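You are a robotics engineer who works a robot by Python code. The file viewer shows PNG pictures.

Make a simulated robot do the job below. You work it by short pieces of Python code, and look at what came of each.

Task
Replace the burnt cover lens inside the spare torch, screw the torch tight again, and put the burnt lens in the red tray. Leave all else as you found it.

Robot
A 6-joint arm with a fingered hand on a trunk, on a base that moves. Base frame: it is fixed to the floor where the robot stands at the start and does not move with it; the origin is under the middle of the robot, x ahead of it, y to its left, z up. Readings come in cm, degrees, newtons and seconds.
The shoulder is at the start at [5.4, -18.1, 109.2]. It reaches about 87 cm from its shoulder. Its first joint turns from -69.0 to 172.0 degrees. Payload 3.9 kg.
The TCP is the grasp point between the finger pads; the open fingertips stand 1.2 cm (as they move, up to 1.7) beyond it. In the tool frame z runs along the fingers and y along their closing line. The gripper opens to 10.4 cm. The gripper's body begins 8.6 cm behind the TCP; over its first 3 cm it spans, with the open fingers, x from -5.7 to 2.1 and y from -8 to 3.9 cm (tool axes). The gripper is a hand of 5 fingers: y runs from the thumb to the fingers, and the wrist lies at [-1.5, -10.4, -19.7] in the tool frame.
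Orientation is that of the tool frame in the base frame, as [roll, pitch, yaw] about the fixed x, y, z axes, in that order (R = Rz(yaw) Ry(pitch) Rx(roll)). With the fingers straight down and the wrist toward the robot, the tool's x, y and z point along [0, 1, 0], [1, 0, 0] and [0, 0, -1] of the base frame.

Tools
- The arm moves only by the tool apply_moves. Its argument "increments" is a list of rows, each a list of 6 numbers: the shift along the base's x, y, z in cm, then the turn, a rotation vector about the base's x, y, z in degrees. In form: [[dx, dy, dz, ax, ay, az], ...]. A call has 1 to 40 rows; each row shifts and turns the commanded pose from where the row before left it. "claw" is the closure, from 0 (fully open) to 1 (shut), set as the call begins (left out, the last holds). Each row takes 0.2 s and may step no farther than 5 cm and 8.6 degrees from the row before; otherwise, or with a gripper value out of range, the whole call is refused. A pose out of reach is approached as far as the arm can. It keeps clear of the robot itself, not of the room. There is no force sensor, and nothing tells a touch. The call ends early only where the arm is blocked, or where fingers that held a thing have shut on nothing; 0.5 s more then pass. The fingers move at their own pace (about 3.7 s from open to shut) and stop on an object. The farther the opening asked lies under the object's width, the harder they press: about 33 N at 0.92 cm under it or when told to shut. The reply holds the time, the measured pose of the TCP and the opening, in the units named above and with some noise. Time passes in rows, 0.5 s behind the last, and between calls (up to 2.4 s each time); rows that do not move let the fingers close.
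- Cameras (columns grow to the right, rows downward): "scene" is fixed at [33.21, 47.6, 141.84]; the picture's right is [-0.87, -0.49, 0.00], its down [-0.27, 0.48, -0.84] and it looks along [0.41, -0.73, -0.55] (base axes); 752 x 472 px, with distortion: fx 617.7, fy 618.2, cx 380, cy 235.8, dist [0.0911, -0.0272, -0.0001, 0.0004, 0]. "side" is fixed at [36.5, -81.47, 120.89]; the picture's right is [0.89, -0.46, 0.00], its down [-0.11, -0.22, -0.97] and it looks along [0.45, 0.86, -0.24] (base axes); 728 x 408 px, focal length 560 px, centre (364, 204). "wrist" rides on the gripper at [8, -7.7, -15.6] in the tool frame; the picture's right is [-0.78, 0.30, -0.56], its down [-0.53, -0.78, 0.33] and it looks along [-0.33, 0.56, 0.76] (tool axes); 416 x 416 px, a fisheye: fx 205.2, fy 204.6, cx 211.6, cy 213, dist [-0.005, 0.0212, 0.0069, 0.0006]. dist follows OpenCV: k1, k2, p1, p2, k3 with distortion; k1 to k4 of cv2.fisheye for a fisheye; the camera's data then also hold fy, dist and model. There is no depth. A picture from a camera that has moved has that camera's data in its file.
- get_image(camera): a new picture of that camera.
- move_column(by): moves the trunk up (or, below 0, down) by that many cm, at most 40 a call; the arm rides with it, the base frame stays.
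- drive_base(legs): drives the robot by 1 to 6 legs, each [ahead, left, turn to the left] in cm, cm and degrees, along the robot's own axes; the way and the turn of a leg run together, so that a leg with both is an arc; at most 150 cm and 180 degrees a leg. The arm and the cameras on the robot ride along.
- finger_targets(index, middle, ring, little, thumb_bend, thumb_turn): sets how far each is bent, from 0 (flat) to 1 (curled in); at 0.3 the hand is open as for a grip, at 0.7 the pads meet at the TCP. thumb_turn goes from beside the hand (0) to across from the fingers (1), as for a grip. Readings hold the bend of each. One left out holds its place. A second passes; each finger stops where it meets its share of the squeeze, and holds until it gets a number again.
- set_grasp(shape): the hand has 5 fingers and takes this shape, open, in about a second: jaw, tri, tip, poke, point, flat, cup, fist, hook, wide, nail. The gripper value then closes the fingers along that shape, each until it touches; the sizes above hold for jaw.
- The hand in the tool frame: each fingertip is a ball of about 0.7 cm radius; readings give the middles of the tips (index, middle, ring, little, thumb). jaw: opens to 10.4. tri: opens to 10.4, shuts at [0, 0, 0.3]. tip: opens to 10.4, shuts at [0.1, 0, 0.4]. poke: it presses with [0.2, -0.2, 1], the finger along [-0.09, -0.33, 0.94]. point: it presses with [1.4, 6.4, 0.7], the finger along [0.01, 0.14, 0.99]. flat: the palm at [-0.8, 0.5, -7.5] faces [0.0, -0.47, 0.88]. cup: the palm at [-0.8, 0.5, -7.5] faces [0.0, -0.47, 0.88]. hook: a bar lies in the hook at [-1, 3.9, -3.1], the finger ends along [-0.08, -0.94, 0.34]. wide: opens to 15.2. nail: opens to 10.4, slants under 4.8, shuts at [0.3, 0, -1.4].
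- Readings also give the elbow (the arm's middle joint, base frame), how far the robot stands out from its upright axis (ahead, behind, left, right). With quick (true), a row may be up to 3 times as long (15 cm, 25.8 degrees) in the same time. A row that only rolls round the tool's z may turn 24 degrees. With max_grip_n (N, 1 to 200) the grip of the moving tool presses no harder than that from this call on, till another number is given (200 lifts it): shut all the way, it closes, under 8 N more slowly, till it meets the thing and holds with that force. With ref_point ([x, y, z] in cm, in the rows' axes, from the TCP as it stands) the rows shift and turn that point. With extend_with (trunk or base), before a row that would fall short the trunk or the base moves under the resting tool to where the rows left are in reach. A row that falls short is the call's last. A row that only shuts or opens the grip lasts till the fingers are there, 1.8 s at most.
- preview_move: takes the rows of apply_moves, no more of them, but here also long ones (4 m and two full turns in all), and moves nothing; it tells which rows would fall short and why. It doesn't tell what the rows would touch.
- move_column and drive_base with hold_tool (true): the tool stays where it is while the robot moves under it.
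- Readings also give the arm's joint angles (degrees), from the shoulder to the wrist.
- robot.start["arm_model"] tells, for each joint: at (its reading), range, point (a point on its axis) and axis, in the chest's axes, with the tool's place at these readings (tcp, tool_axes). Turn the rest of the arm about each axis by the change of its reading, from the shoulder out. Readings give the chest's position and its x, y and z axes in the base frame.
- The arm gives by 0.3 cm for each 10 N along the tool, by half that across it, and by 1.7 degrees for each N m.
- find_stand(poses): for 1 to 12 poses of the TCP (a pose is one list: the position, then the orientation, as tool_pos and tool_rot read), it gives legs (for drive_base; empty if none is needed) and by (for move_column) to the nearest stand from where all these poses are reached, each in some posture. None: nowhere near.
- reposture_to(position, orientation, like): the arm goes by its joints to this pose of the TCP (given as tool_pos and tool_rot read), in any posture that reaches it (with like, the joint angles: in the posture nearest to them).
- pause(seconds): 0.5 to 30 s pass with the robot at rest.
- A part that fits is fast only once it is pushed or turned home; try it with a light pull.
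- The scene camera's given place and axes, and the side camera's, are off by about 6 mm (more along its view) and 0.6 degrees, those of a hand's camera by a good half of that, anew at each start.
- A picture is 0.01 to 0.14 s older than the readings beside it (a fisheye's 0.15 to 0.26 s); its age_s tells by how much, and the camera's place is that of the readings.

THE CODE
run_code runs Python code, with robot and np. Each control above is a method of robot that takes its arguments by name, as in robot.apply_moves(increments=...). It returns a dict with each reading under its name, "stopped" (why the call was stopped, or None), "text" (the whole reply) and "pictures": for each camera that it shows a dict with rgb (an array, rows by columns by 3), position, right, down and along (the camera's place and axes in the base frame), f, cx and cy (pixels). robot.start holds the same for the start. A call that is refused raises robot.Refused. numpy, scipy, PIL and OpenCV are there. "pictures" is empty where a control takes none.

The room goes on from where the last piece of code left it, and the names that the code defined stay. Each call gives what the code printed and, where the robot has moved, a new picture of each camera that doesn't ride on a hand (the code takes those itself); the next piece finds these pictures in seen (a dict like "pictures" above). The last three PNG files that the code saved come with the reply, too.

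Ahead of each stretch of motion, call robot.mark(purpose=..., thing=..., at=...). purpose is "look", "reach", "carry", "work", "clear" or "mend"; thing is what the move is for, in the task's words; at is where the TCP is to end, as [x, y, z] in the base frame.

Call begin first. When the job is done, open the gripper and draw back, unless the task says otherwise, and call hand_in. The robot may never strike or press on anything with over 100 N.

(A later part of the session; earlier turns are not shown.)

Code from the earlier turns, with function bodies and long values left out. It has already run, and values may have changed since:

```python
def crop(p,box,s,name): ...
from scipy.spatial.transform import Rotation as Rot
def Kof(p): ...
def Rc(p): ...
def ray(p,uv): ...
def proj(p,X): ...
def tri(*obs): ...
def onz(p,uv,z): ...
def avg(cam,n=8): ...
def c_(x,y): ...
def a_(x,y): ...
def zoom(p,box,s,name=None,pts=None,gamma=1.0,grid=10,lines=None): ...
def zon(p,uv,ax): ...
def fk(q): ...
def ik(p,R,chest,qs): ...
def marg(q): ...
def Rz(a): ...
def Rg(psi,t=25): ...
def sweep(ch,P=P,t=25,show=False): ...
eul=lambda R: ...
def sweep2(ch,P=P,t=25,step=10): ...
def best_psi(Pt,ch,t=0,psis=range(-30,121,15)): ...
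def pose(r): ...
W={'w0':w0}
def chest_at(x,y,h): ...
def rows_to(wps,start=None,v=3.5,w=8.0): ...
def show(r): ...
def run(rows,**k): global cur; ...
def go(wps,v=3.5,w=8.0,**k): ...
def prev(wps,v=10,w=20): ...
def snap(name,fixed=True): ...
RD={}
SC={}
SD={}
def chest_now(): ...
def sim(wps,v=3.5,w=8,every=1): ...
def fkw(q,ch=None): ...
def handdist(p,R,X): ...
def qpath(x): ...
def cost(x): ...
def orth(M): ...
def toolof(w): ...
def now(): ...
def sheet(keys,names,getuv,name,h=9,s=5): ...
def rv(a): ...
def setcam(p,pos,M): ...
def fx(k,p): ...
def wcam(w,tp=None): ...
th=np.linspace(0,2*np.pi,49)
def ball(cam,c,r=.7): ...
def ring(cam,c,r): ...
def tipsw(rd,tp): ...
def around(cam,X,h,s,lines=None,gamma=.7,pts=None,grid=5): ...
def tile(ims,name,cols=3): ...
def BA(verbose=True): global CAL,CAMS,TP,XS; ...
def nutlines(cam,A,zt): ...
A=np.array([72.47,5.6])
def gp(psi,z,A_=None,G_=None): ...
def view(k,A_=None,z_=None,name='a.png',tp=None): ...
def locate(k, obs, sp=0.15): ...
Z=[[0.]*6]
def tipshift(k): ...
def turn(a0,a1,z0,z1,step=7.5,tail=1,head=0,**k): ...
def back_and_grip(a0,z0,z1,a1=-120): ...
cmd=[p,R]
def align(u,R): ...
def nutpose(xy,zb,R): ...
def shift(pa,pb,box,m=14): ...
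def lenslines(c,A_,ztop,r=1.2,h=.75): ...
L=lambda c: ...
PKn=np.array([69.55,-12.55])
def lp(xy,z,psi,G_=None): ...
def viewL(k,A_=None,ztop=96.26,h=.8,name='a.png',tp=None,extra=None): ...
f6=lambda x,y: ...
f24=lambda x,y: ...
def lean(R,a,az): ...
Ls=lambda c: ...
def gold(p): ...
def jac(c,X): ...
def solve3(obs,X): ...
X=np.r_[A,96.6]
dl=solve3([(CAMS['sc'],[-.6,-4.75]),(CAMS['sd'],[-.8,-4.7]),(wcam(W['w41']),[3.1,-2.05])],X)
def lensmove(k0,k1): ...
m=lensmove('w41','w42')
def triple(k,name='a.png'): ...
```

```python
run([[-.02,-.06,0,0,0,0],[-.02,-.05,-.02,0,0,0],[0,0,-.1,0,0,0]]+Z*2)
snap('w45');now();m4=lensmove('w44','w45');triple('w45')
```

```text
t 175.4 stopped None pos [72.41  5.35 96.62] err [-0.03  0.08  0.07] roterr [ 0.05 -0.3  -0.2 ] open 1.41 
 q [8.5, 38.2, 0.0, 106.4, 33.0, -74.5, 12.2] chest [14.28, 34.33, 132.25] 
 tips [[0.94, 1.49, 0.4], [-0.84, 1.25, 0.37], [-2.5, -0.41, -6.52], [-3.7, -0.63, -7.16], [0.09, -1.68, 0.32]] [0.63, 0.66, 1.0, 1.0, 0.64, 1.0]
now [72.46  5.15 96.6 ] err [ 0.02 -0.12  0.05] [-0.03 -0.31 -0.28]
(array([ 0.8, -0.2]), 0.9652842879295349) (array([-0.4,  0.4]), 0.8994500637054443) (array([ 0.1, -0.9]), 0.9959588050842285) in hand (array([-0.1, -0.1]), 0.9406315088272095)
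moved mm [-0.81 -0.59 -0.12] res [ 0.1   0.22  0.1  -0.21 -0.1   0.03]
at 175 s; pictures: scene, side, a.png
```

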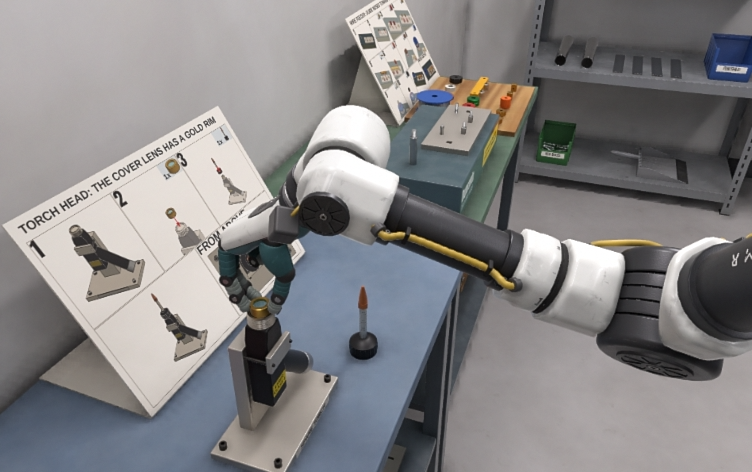

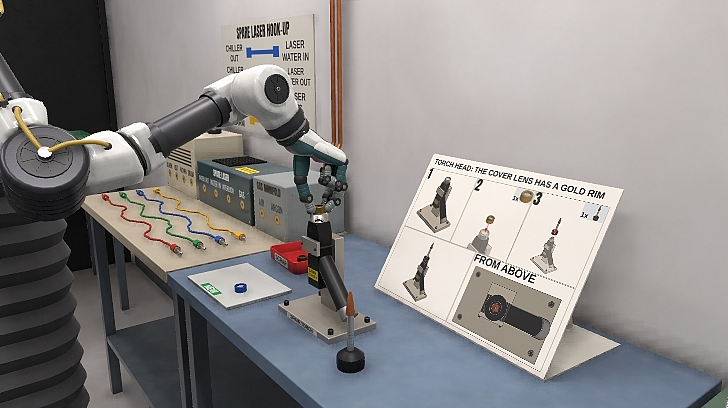

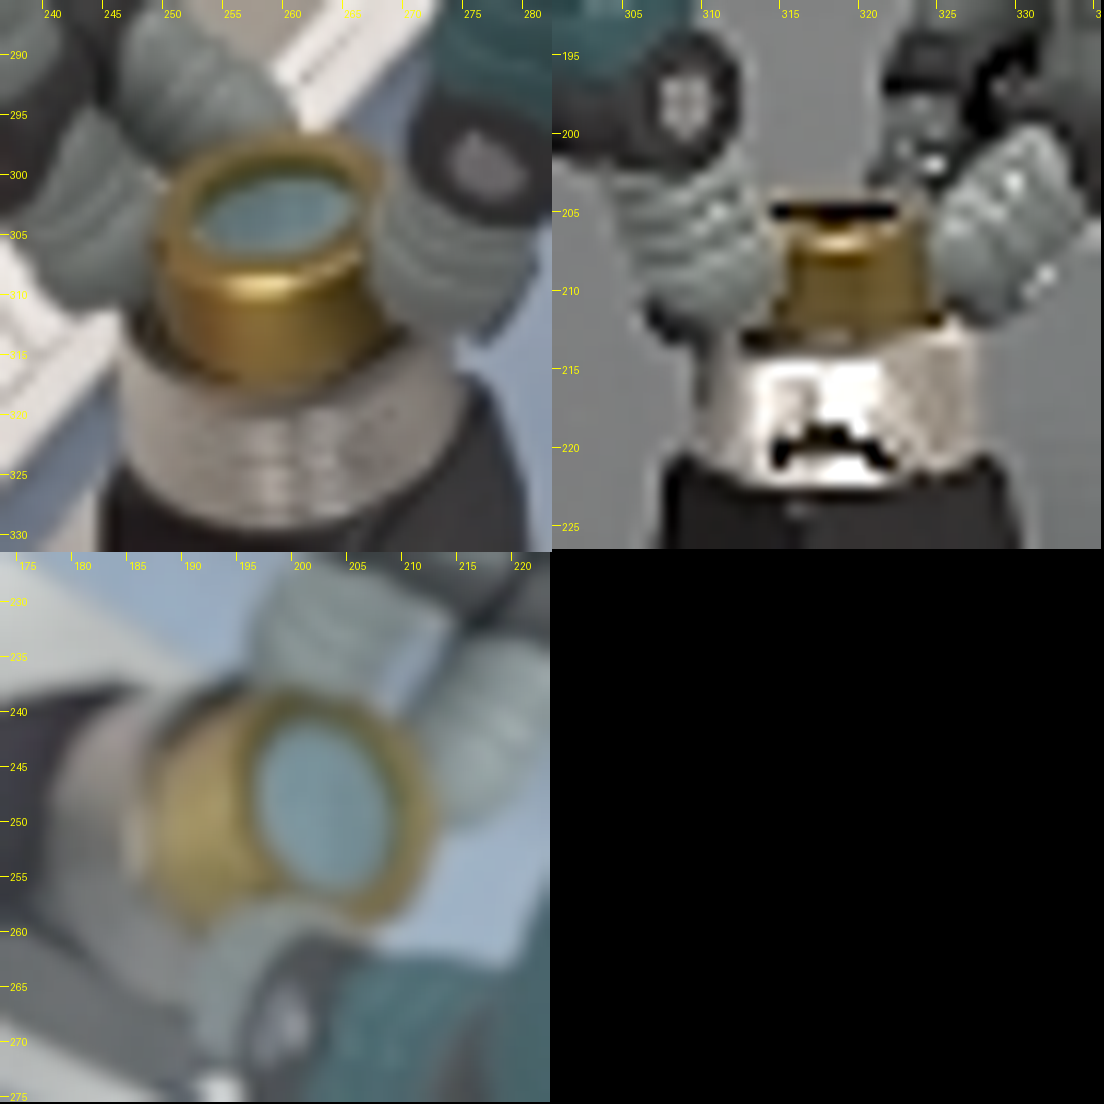

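```python
run([[0,0,.08,0,0,0]]+Z*2,claw=.68)
snap('w46');now();triple('w46')
tile([zoom(SC[k],(237,286,283,332),12,gamma=.8,grid=5) for k in('w34','w46')]+[zoom(SD[k],(301,192,336,227),15.7,gamma=.8,grid=5) for k in('w34','w46')],'b.png',2)
```

```text
t 176.9 stopped None pos [72.37  5.35 96.57] err [-0.07  0.08 -0.06] roterr [ 0.12 -0.08 -0.2 ] open 3.44 
 q [8.3, 38.3, 0.0, 106.5, 33.1, -74.5, 12.3] chest [14.32, 34.27, 132.24] 
 tips [[0.77, 2.24, 0.4], [-0.91, 2.38, 0.39], [-2.46, -0.71, -5.58], [-3.61, -0.89, -6.12], [-0.05, -2.55, 0.23]] [0.57, 0.57, 0.95, 0.97, 0.57, 1.0]
now [72.4   5.15 96.43] err [-0.04 -0.12 -0.2 ] [ 0.11 -0.14 -0.31]
at 177 s; pictures: scene, side, a.png, b.png
```

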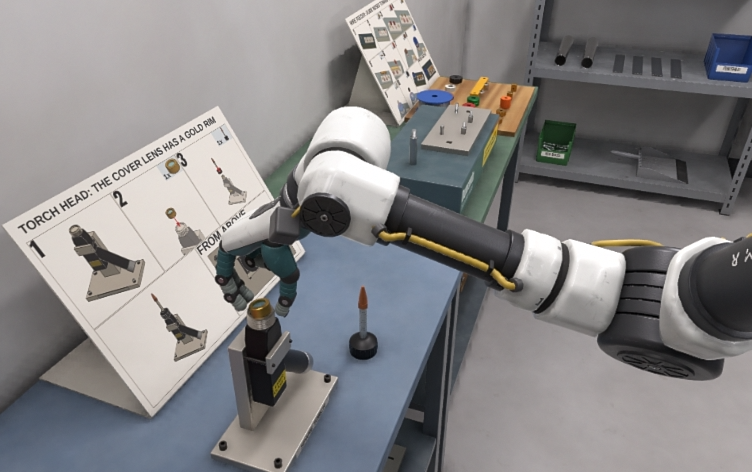

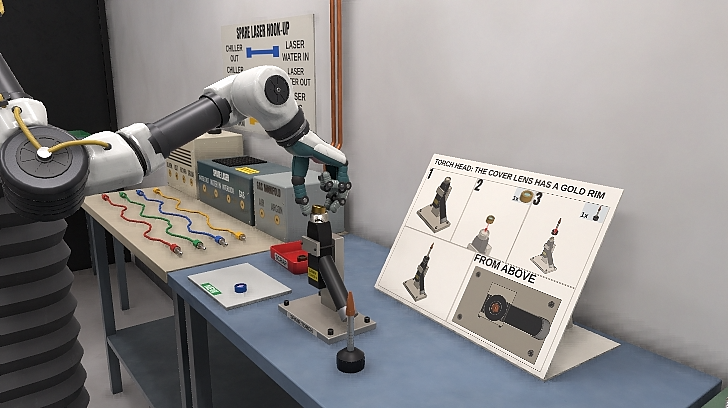

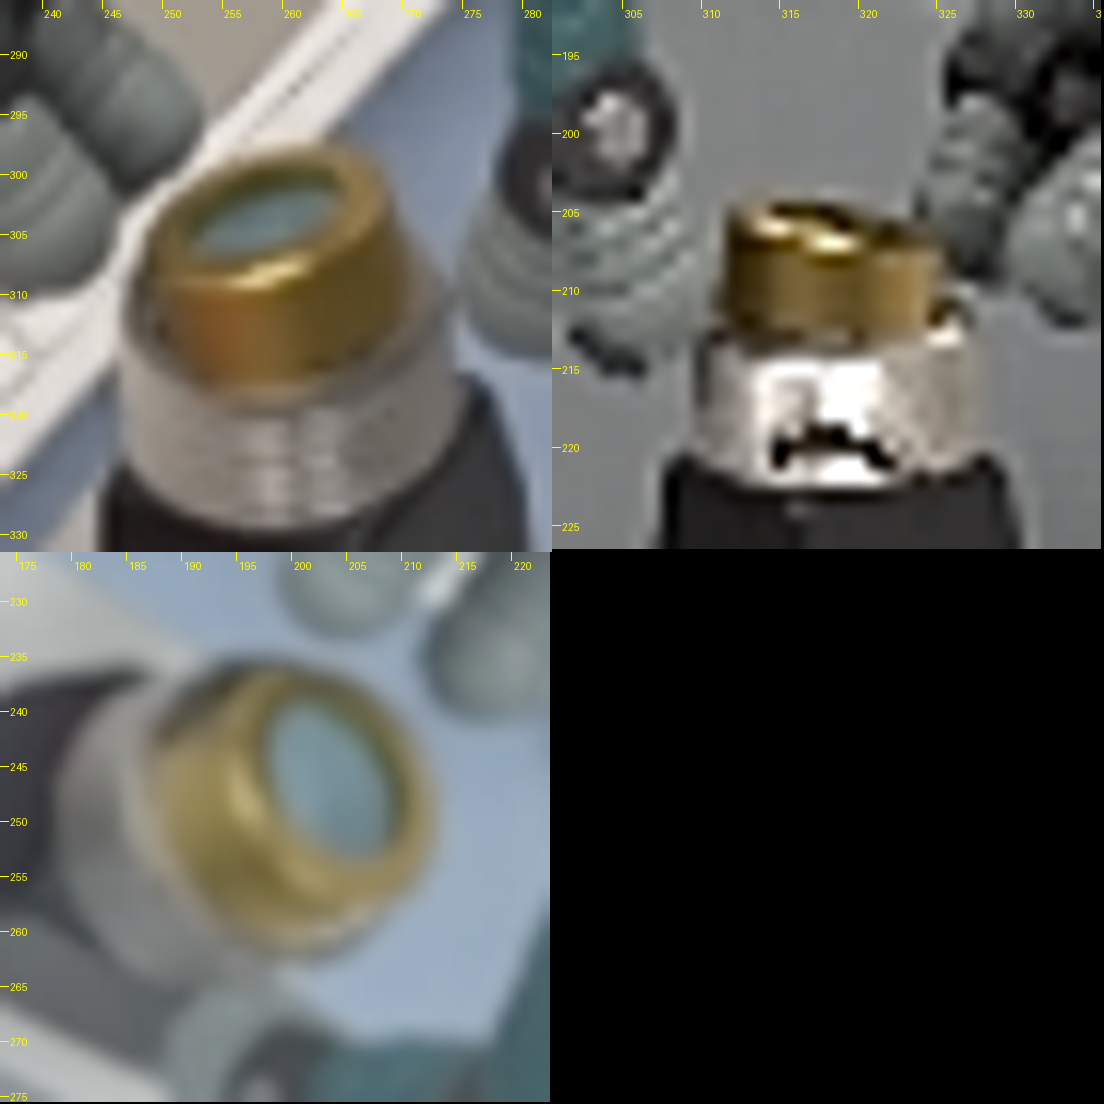

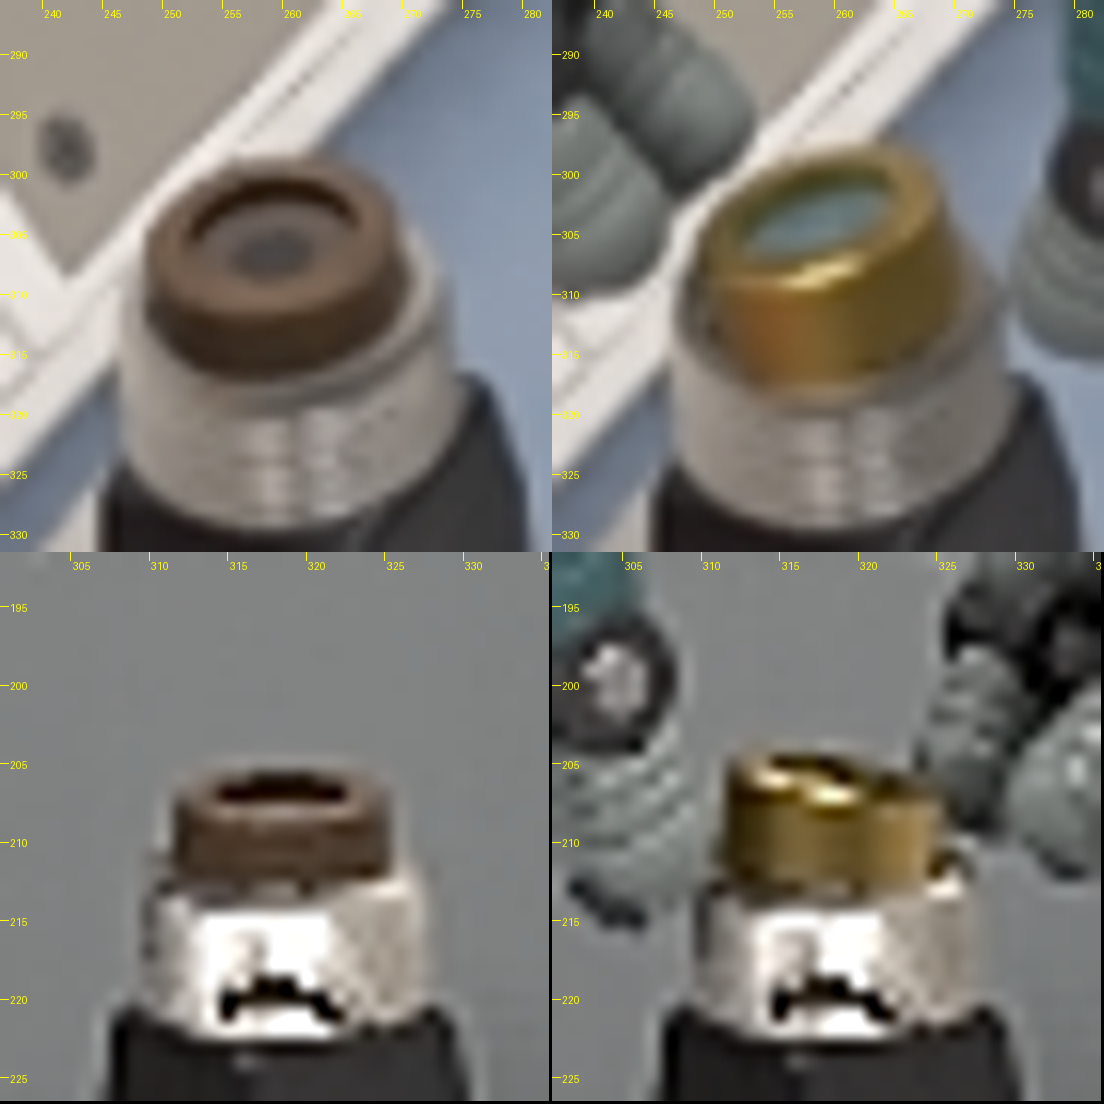

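```python
k='w46'
def tl(c,top,az,t,h=1.1,r=1.2):
    R=Rot.from_rotvec(np.radians(t)*np.array([np.sin(np.radians(az)),-np.cos(np.radians(az)),0])).as_matrix()
    cir=r*np.c_[np.cos(th),np.sin(th),0*th]
    return [proj(c,top+cir@R.T),proj(c,top+(cir-[0,0,h])@R.T)]
s=shift(W['w35'],W[k],(145,226,184,262),8);print(s)
tp35=(np.array([72.40,5.58,97.28]),toolof(W['w35'])[1]);Xr=np.r_[A,92.5]
tp=locate(k,[('w',Xr,proj(wcam(W['w35'],tp35),Xr)[0]+s[0],.4)]);print(tp[0],tp[0]-cmd[0])
T=tipsw(RD[k],tp);print(T-np.r_[A,95.47])
top=np.r_[A+[.02,0],96.44]
tile([around(c,top-[0,0,.3],hh,300/hh,tl(c,top,160,10)+[ball(c,t) for t in T],gamma=.8,grid=10) for c,hh in[(fx('sd',SD[k]),20),(fx('sc',SC[k]),32),(wcam(W[k],tp),34)]],'a.png',2)
```

```text
(array([ 0.4, -3.6]), 0.9886447191238403)
locate d [-0.04 -0.08  0.   -0.01  0.    0.  ] res [0.08 0.17]
[72.34  5.17 96.51] [-0.1  -0.1  -0.12]
[[ 1.95  0.71  0.64]
 [ 2.37 -0.92  0.65]
 [-2.63 -0.91  0.8 ]]
at 177 s; pictures: a.png
```

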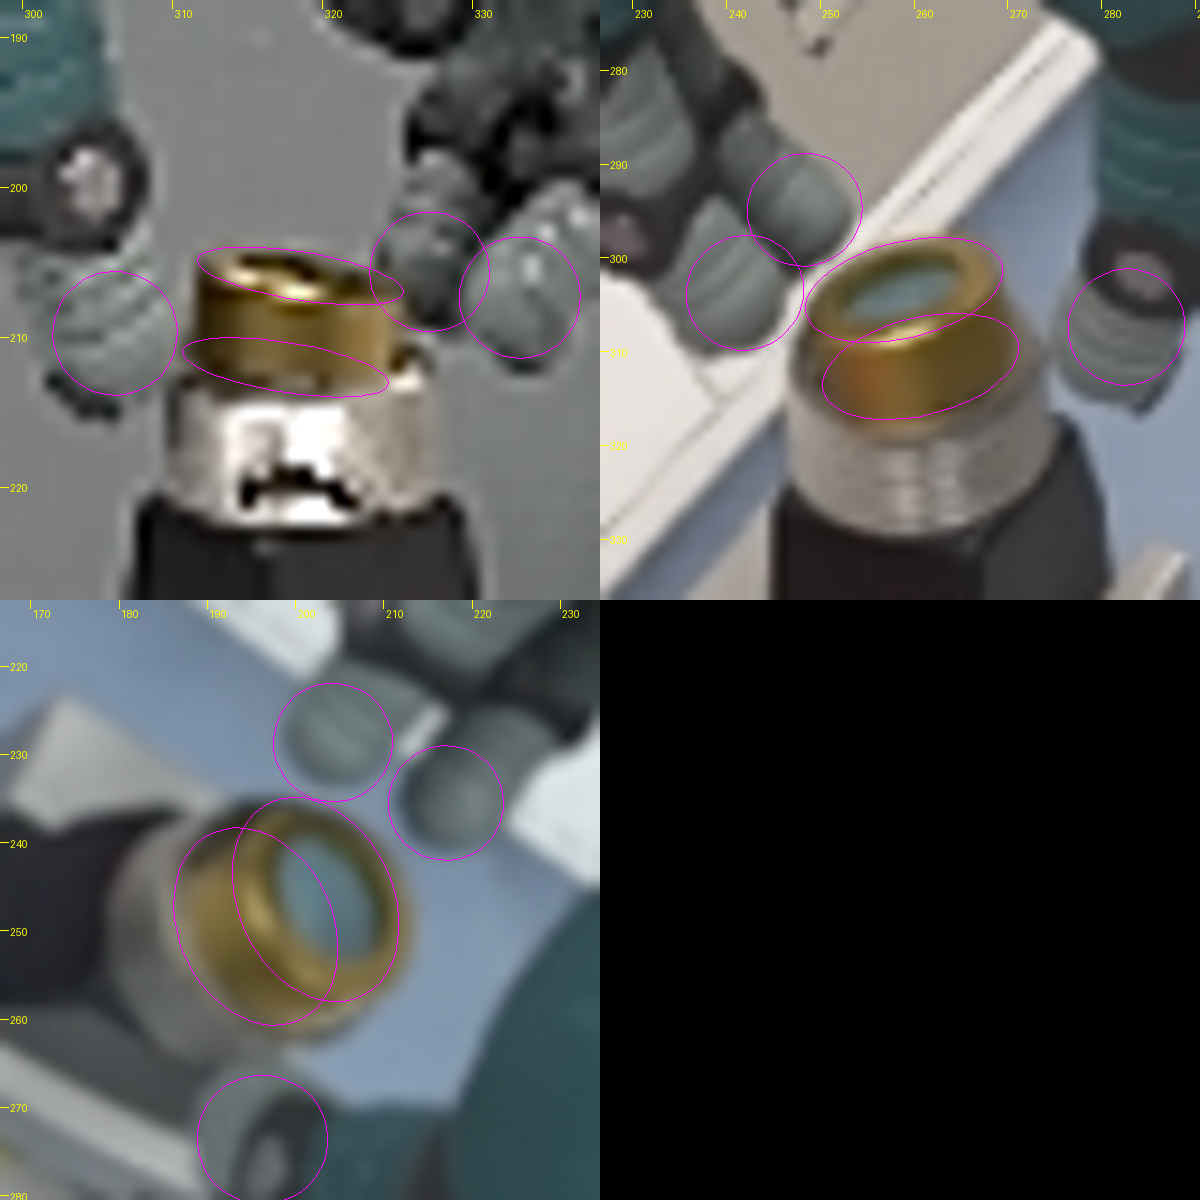

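```python
robot.mark(purpose='mend',thing='new cover lens (tilted on the rim of its seat)',at=[73.2,6.5,96.7])
run([[.15,.7,.1,0,0,0],[.2,.6,.07,0,0,0],[.15,-.03,0,0,0,0],[.1,-.02,0,0,0,0],[.08,-.02,0,0,0,0],[.07,-.02,0,0,0,0]]+Z*2)
snap('w47');now();triple('w47')
print(tipsw(RD['w47'],toolof(W['w47']))-np.r_[A,95.47])
```

```text
t 178.8 stopped None pos [73.15  6.51 96.73] err [-0.04  0.03 -0.07] roterr [ 0.12 -0.08 -0.2 ] open 3.39 
 q [11.0, 34.9, 0.0, 105.3, 30.6, -76.6, 10.6] chest [14.31, 34.29, 132.24] 
 tips [[0.77, 2.24, 0.4], [-0.91, 2.38, 0.39], [-2.46, -0.71, -5.58], [-3.61, -0.89, -6.12], [-0.05, -2.55, 0.23]] [0.57, 0.57, 0.95, 0.96, 0.57, 1.0]
now [73.05  6.28 96.76] err [-0.14 -0.2  -0.04] [ 0.08 -0.19 -0.24]
[[ 2.66  1.82  0.89]
 [ 3.08  0.19  0.9 ]
 [-1.92  0.2   1.05]]
at 179 s; pictures: scene, side, a.png
```

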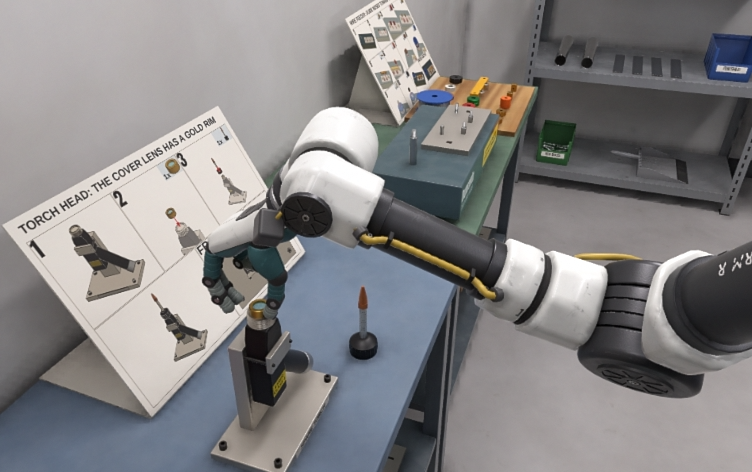

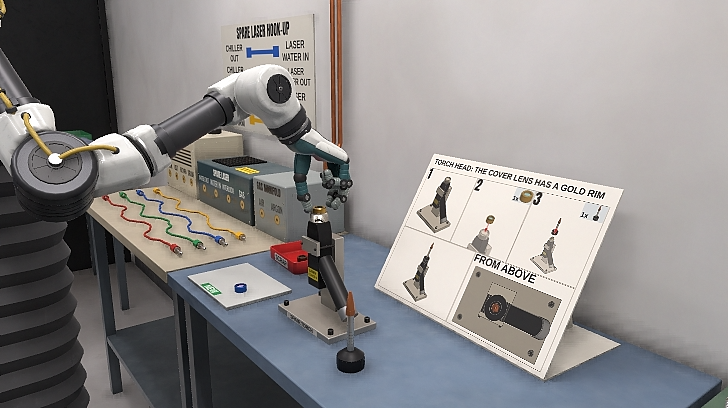

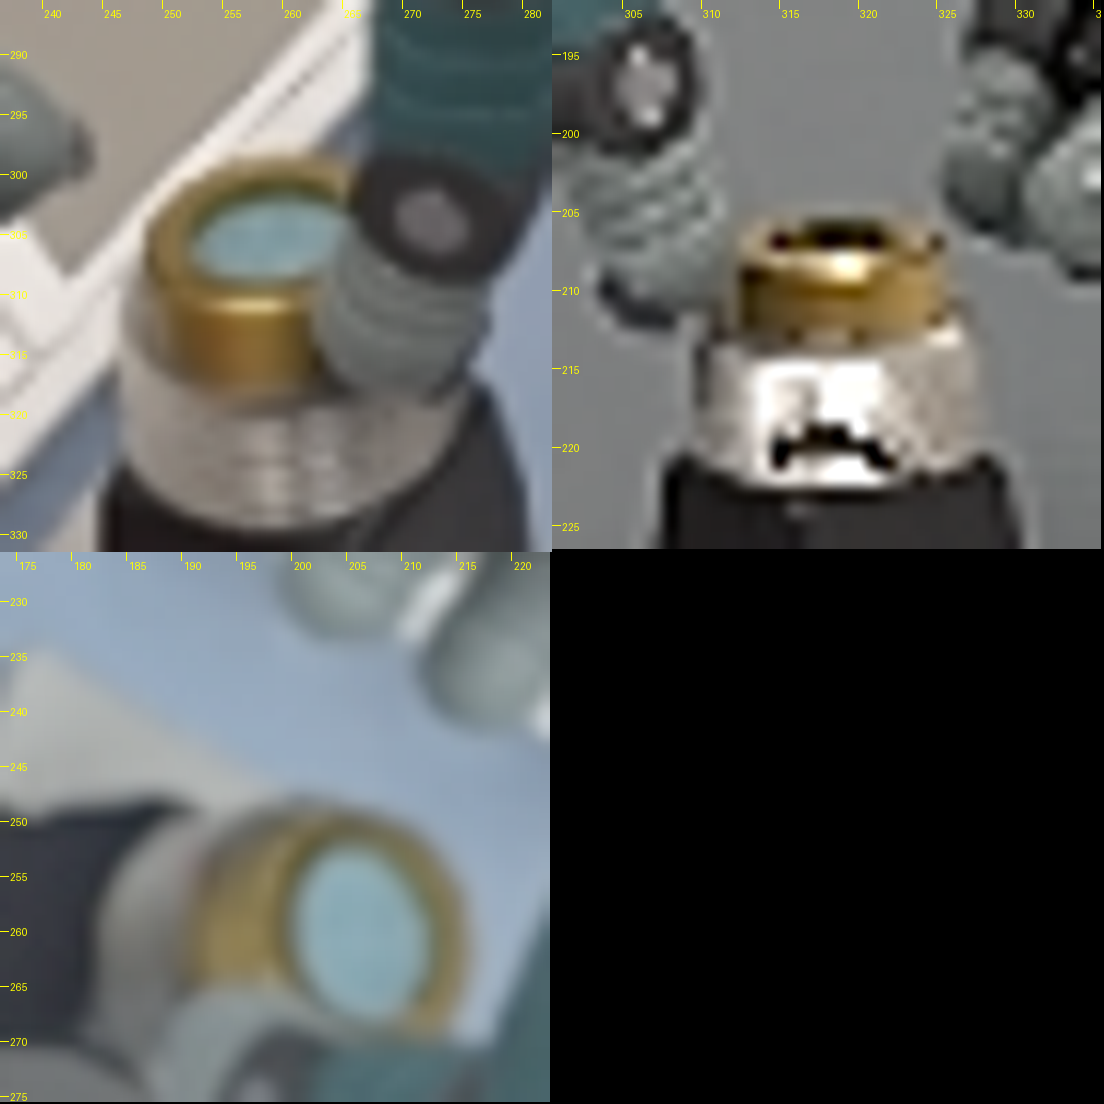

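```python
robot.mark(purpose='clear',thing='new cover lens (gold rim)',at=[72.5,6,99.5])
run([[-.25,.05,.05,0,0,0],[-.3,-.1,.9,0,0,0],[-.1,-.4,1.8,0,0,0]])
cmd[0]=cmd[0]+np.array([-.03,-.03,0])
robot.mark(purpose='reach',thing='nozzle nut of the spare torch',at=[69.4,-12.7,77.5])
wps=[lp(A+[-.1,-3.5],99.5,9),(np.array([71.5,-6,97.5]),Rg(-3,12)),gp(-15,90.5,PKn+[.2,-.6]),gp(-28,81,PKn+[0,-.4]),gp(-30,77.9,PKn)]
pv=robot.preview_move(increments=rows_to(wps,v=3,w=7))['text'];print(pv)
if pv.startswith('every'):
    run(rows_to(wps,v=3,w=7)+Z*2,claw=.38,max_grip_n=200)
    snap('w48');now();view('w48',PKn,75.97+12.06)
    tile([zoom(SC[k],(237,286,283,332),12,gamma=.8,grid=5) for k in('w34','w48')]+[zoom(SD[k],(301,192,336,227),15.7,gamma=.8,grid=5) for k in('w34','w48')],'b.png',2)
```

```text
t 179.9 stopped None pos [72.48  6.09 99.51] err [-0.06  0.06 -0.04] roterr [ 0.12 -0.08 -0.2 ] open 3.35 
 q [10.8, 38.8, 0.0, 109.5, 33.7, -79.3, 13.9] chest [14.33, 34.26, 132.24] 
 tips [[0.77, 2.24, 0.4], [-0.91, 2.38, 0.39], [-2.46, -0.71, -5.58], [-3.61, -0.89, -6.12], [0.0, -2.41, 0.29]] [0.57, 0.57, 0.95, 0.96, 0.57, 1.0]
every row is in reach
fingertips at the last pose, as now bent (base frame): [[71.8, -13.0, 78.2], [71.1, -14.4, 77.5], [66.5, -16.2, 82.3], [65.7, -17.2, 82.4], [67.4, -11.3, 77.9]]
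t 183.8 stopped None pos [ 69.4  -12.81  78.19] err [-0.01 -0.13 -0.04] roterr [ 0.18  0.11 -0.02] open 6.35 
 q [-0.8, 43.4, 0.0, 65.1, 53.0, -28.4, 27.5] chest [14.47, 34.01, 132.31] 
 tips [[0.73, 3.91, 0.35], [-0.91, 3.92, 0.38], [-2.46, -0.71, -5.58], [-3.61, -0.89, -6.12], [0.0, -4.01, 0.33]] [0.45, 0.45, 0.95, 0.96, 0.46, 0.99]
now [ 69.42 -12.75  78.06] err [ 0.01 -0.08 -0.18] [ 0.17  0.23 -0.05]
tips rel nut bottom [[ 3.66 -1.46  2.05]
 [ 2.92 -2.75  1.35]
 [-3.54  1.92  1.81]]
at 184 s; pictures: scene, side, a.png, b.png
```

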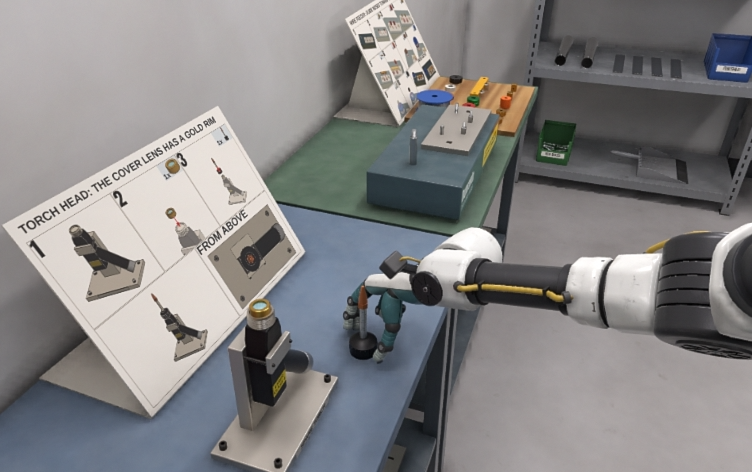

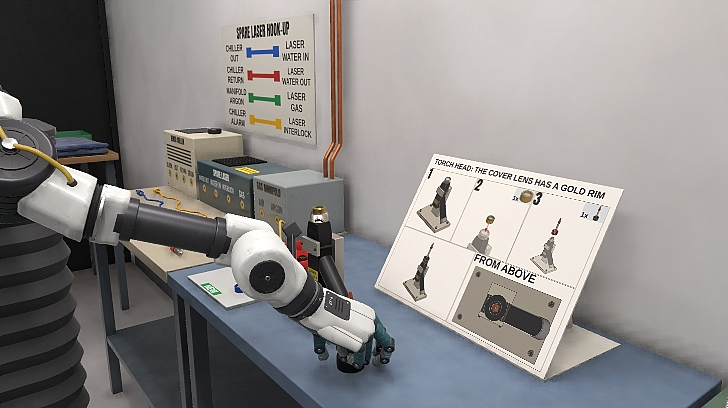

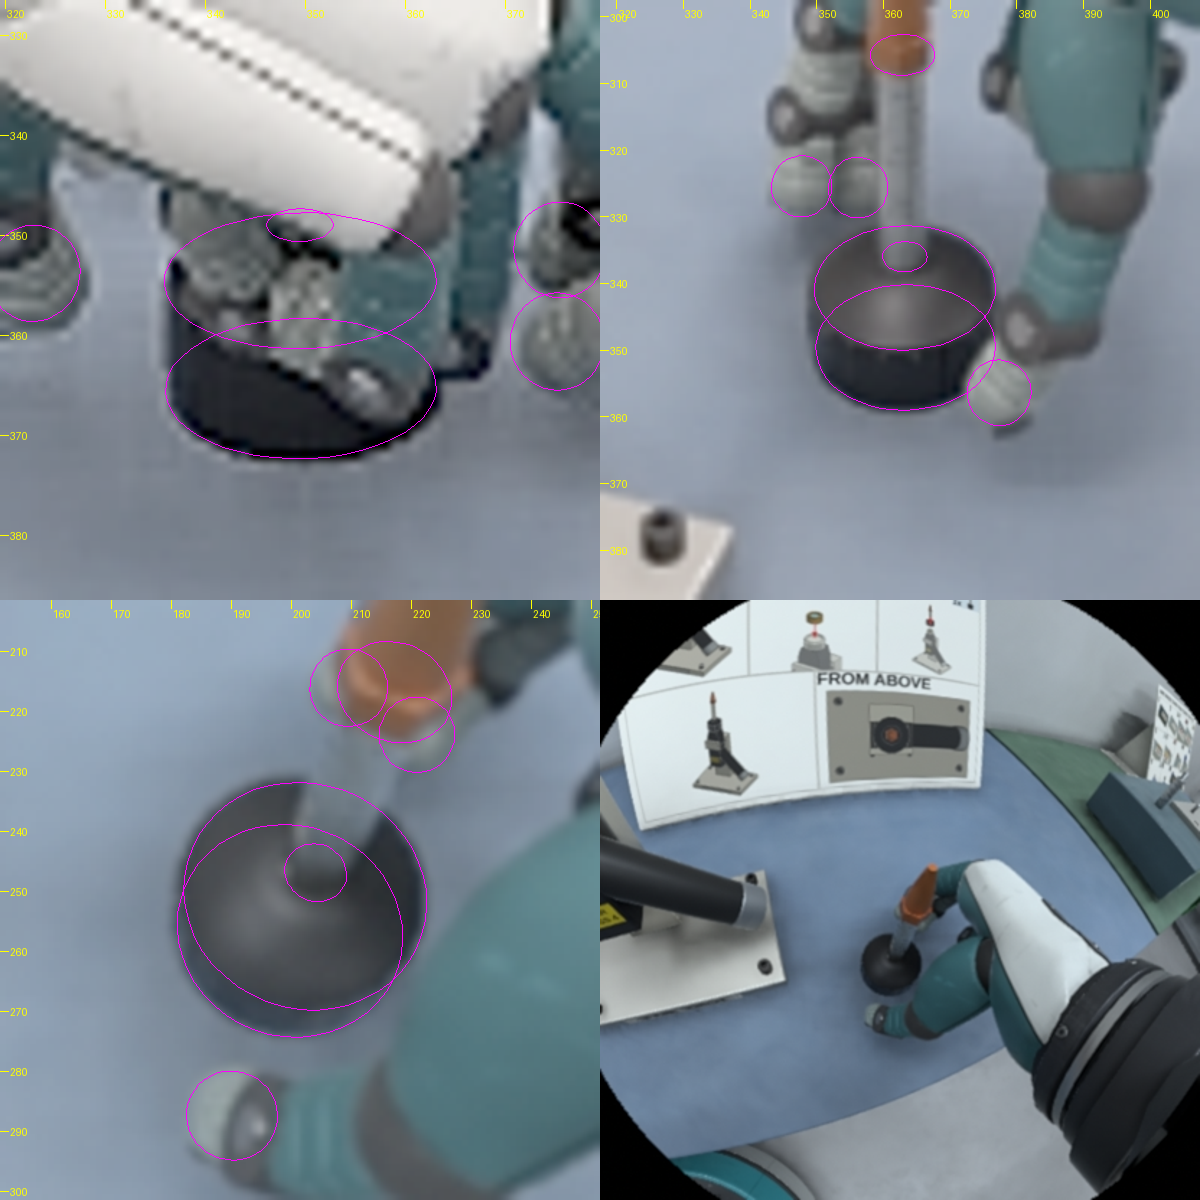

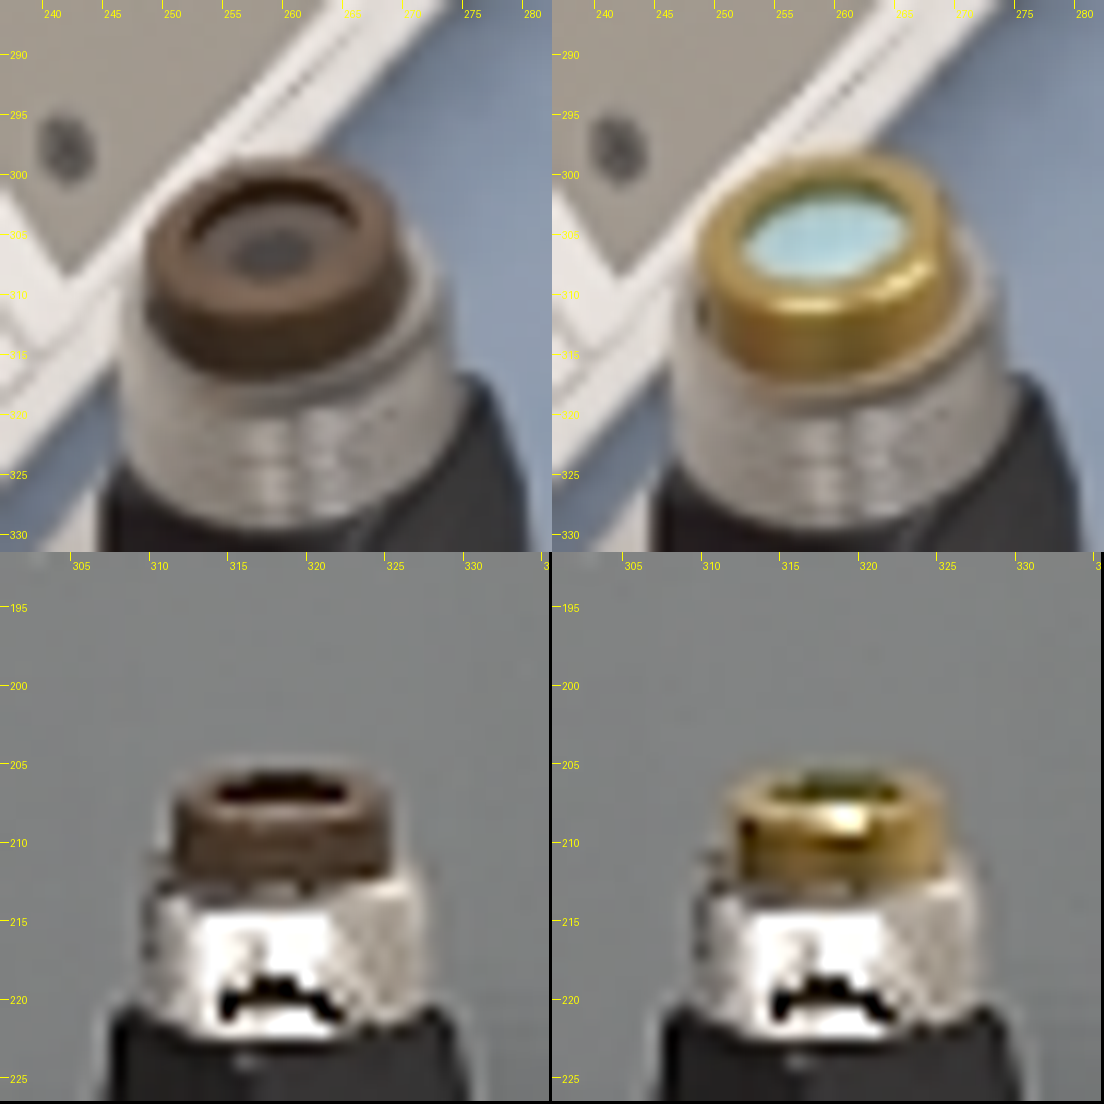

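```python
d=Rz(-30)@np.array([-.06,.14,0])
run([[d[0]/2,d[1]/2,-.33,0,0,0],[d[0]/2,d[1]/2,-.22,0,0,0]])
run(Z*4,claw=1.0)
snap('w49');now();view('w49',PKn,75.97+12.06)
tile([zoom(W[k],(180,165,255,280),5,gamma=.8) for k in('w7','w30','w49')],'b.png')
```

```text
t 184.6 stopped None pos [ 69.44 -12.51  77.8 ] err [0.01 0.02 0.12] roterr [ 0.18  0.11 -0.02] open 6.35 
 q [-0.5, 42.7, 0.0, 64.6, 52.7, -28.1, 27.0] chest [14.48, 34.02, 132.31] 
 tips [[0.73, 3.91, 0.35], [-0.91, 3.92, 0.38], [-2.46, -0.71, -5.58], [-3.61, -0.89, -6.12], [0.0, -4.01, 0.33]] [0.45, 0.45, 0.95, 0.96, 0.46, 0.99]
t 186.8 stopped None pos [ 69.43 -12.53  77.78] err [ 0.  -0.   0.1] roterr [ 0.18  0.11 -0.02] open 3.19 
 q [-0.5, 42.7, 0.0, 64.6, 52.7, -28.1, 27.0] chest [14.48, 34.01, 132.31] 
 tips [[0.92, 2.3, 0.39], [-0.88, 2.14, 0.3], [-2.4, -0.7, -6.25], [-3.58, -0.71, -6.88], [-0.03, -2.58, 0.31]] [0.57, 0.59, 1.0, 1.0, 0.55, 1.0]
now [ 69.38 -12.47  77.53] err [-0.04  0.05 -0.16] [ 0.17  0.15 -0.15]
tips rel nut bottom [[ 2.33 -0.22  1.57]
 [ 1.34 -1.59  0.92]
 [-2.35  1.46  1.27]]
at 187 s; pictures: scene, side, a.png, b.png
```

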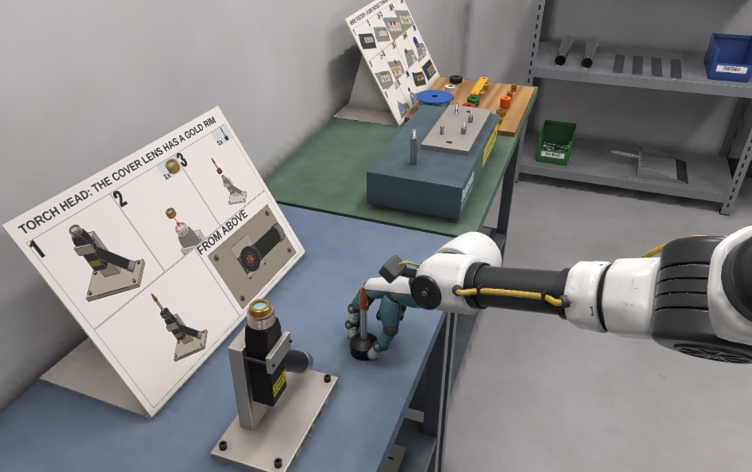

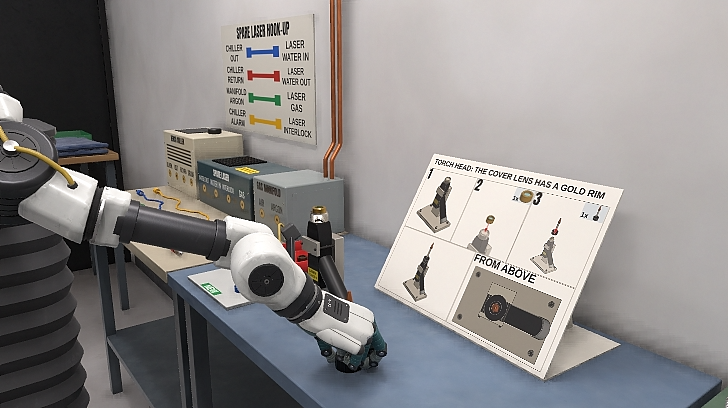

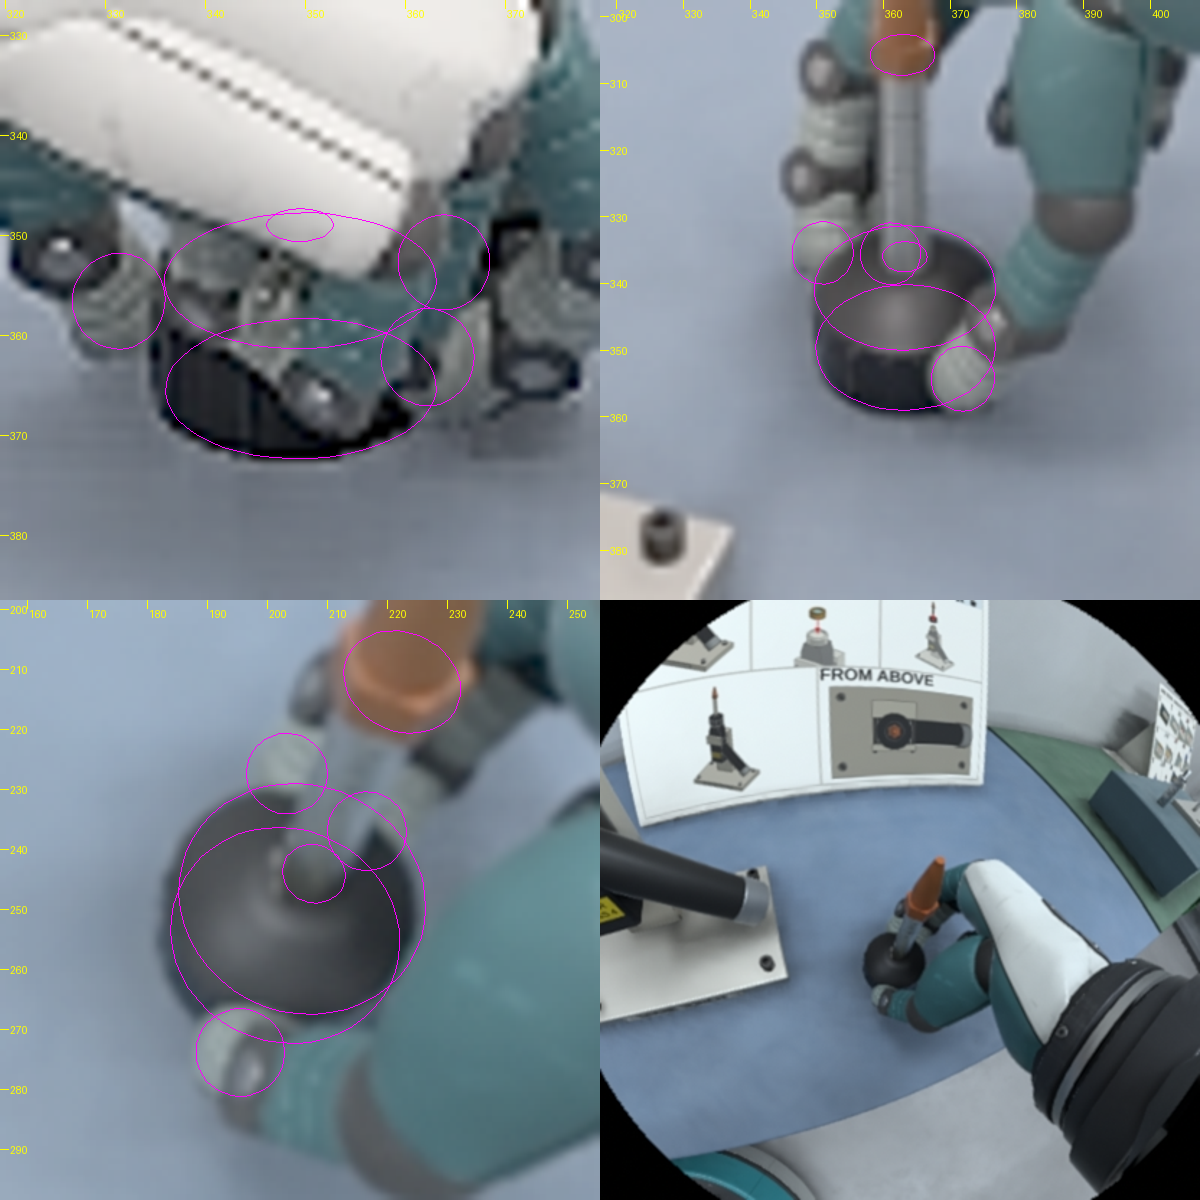

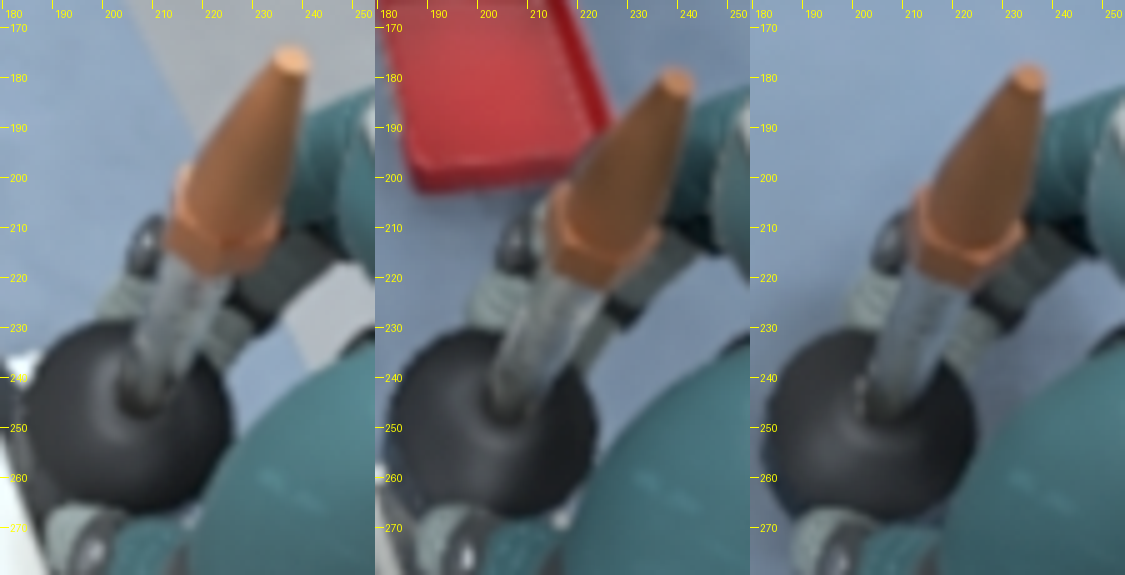

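```python
robot.mark(purpose='carry',thing='nozzle nut of the spare torch',at=[72.6,5.5,96.7])
p0=cmd[0].copy()
wps=[(p0+[0,0,.6],cmd[1]),gp(-30,81,PKn),gp(-20,86.2,[70.2,-11.5]),gp(12,94.7,[71.7,-5.5]),gp(42,99.6,[72.2,1]),gp(60,99.3,A),gp(62,98.2,A)]
pv=robot.preview_move(increments=rows_to(wps,v=2.5,w=7))['text'];print(pv)
if pv.startswith('every'):
    run(rows_to(wps,v=2.5,w=7)+Z*3)
    snap('w50');now();view('w50',A,96.95+12.06);tipshift('w50')
    tile([zoom(W[k],(180,165,255,280),5,gamma=.8) for k in('w7','w49','w50')],'b.png')
```

```text
every row is in reach
fingertips at the last pose, as now bent (base frame): [[72.8, 8.0, 98.5], [74.2, 7.1, 97.8], [76.5, 2.6, 103.2], [77.6, 2.0, 103.3], [71.2, 3.2, 98.2]]
t 192.2 stopped None pos [72.62  5.36 98.56] err [ 0.02 -0.1   0.03] roterr [-0.03  0.13 -0.16] open 2.93 
 q [43.8, 36.8, 0.0, 56.9, 71.4, -106.7, -49.0] chest [14.42, 34.15, 132.25] 
 tips [[0.92, 2.3, 0.39], [-0.88, 2.14, 0.3], [-2.39, -0.54, -6.54], [-3.68, -0.56, -7.03], [0.09, -2.53, 0.41]] [0.57, 0.59, 1.0, 1.0, 0.55, 1.0]
now [72.53  5.27 98.45] err [-0.07 -0.2  -0.08] [-0.16  0.09 -0.2 ]
tips rel nut bottom [[ 0.27  2.17  1.51]
 [ 1.67  1.23  0.86]
 [-1.36 -2.45  1.17]]
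w50 sd shift px [ -0.3 -13. ] diff 0.14 rise 2.216
w50 sc shift px [ -1.6 -17.1] diff 0.04 rise 2.171
at 192 s; pictures: scene, side, a.png, b.png
```

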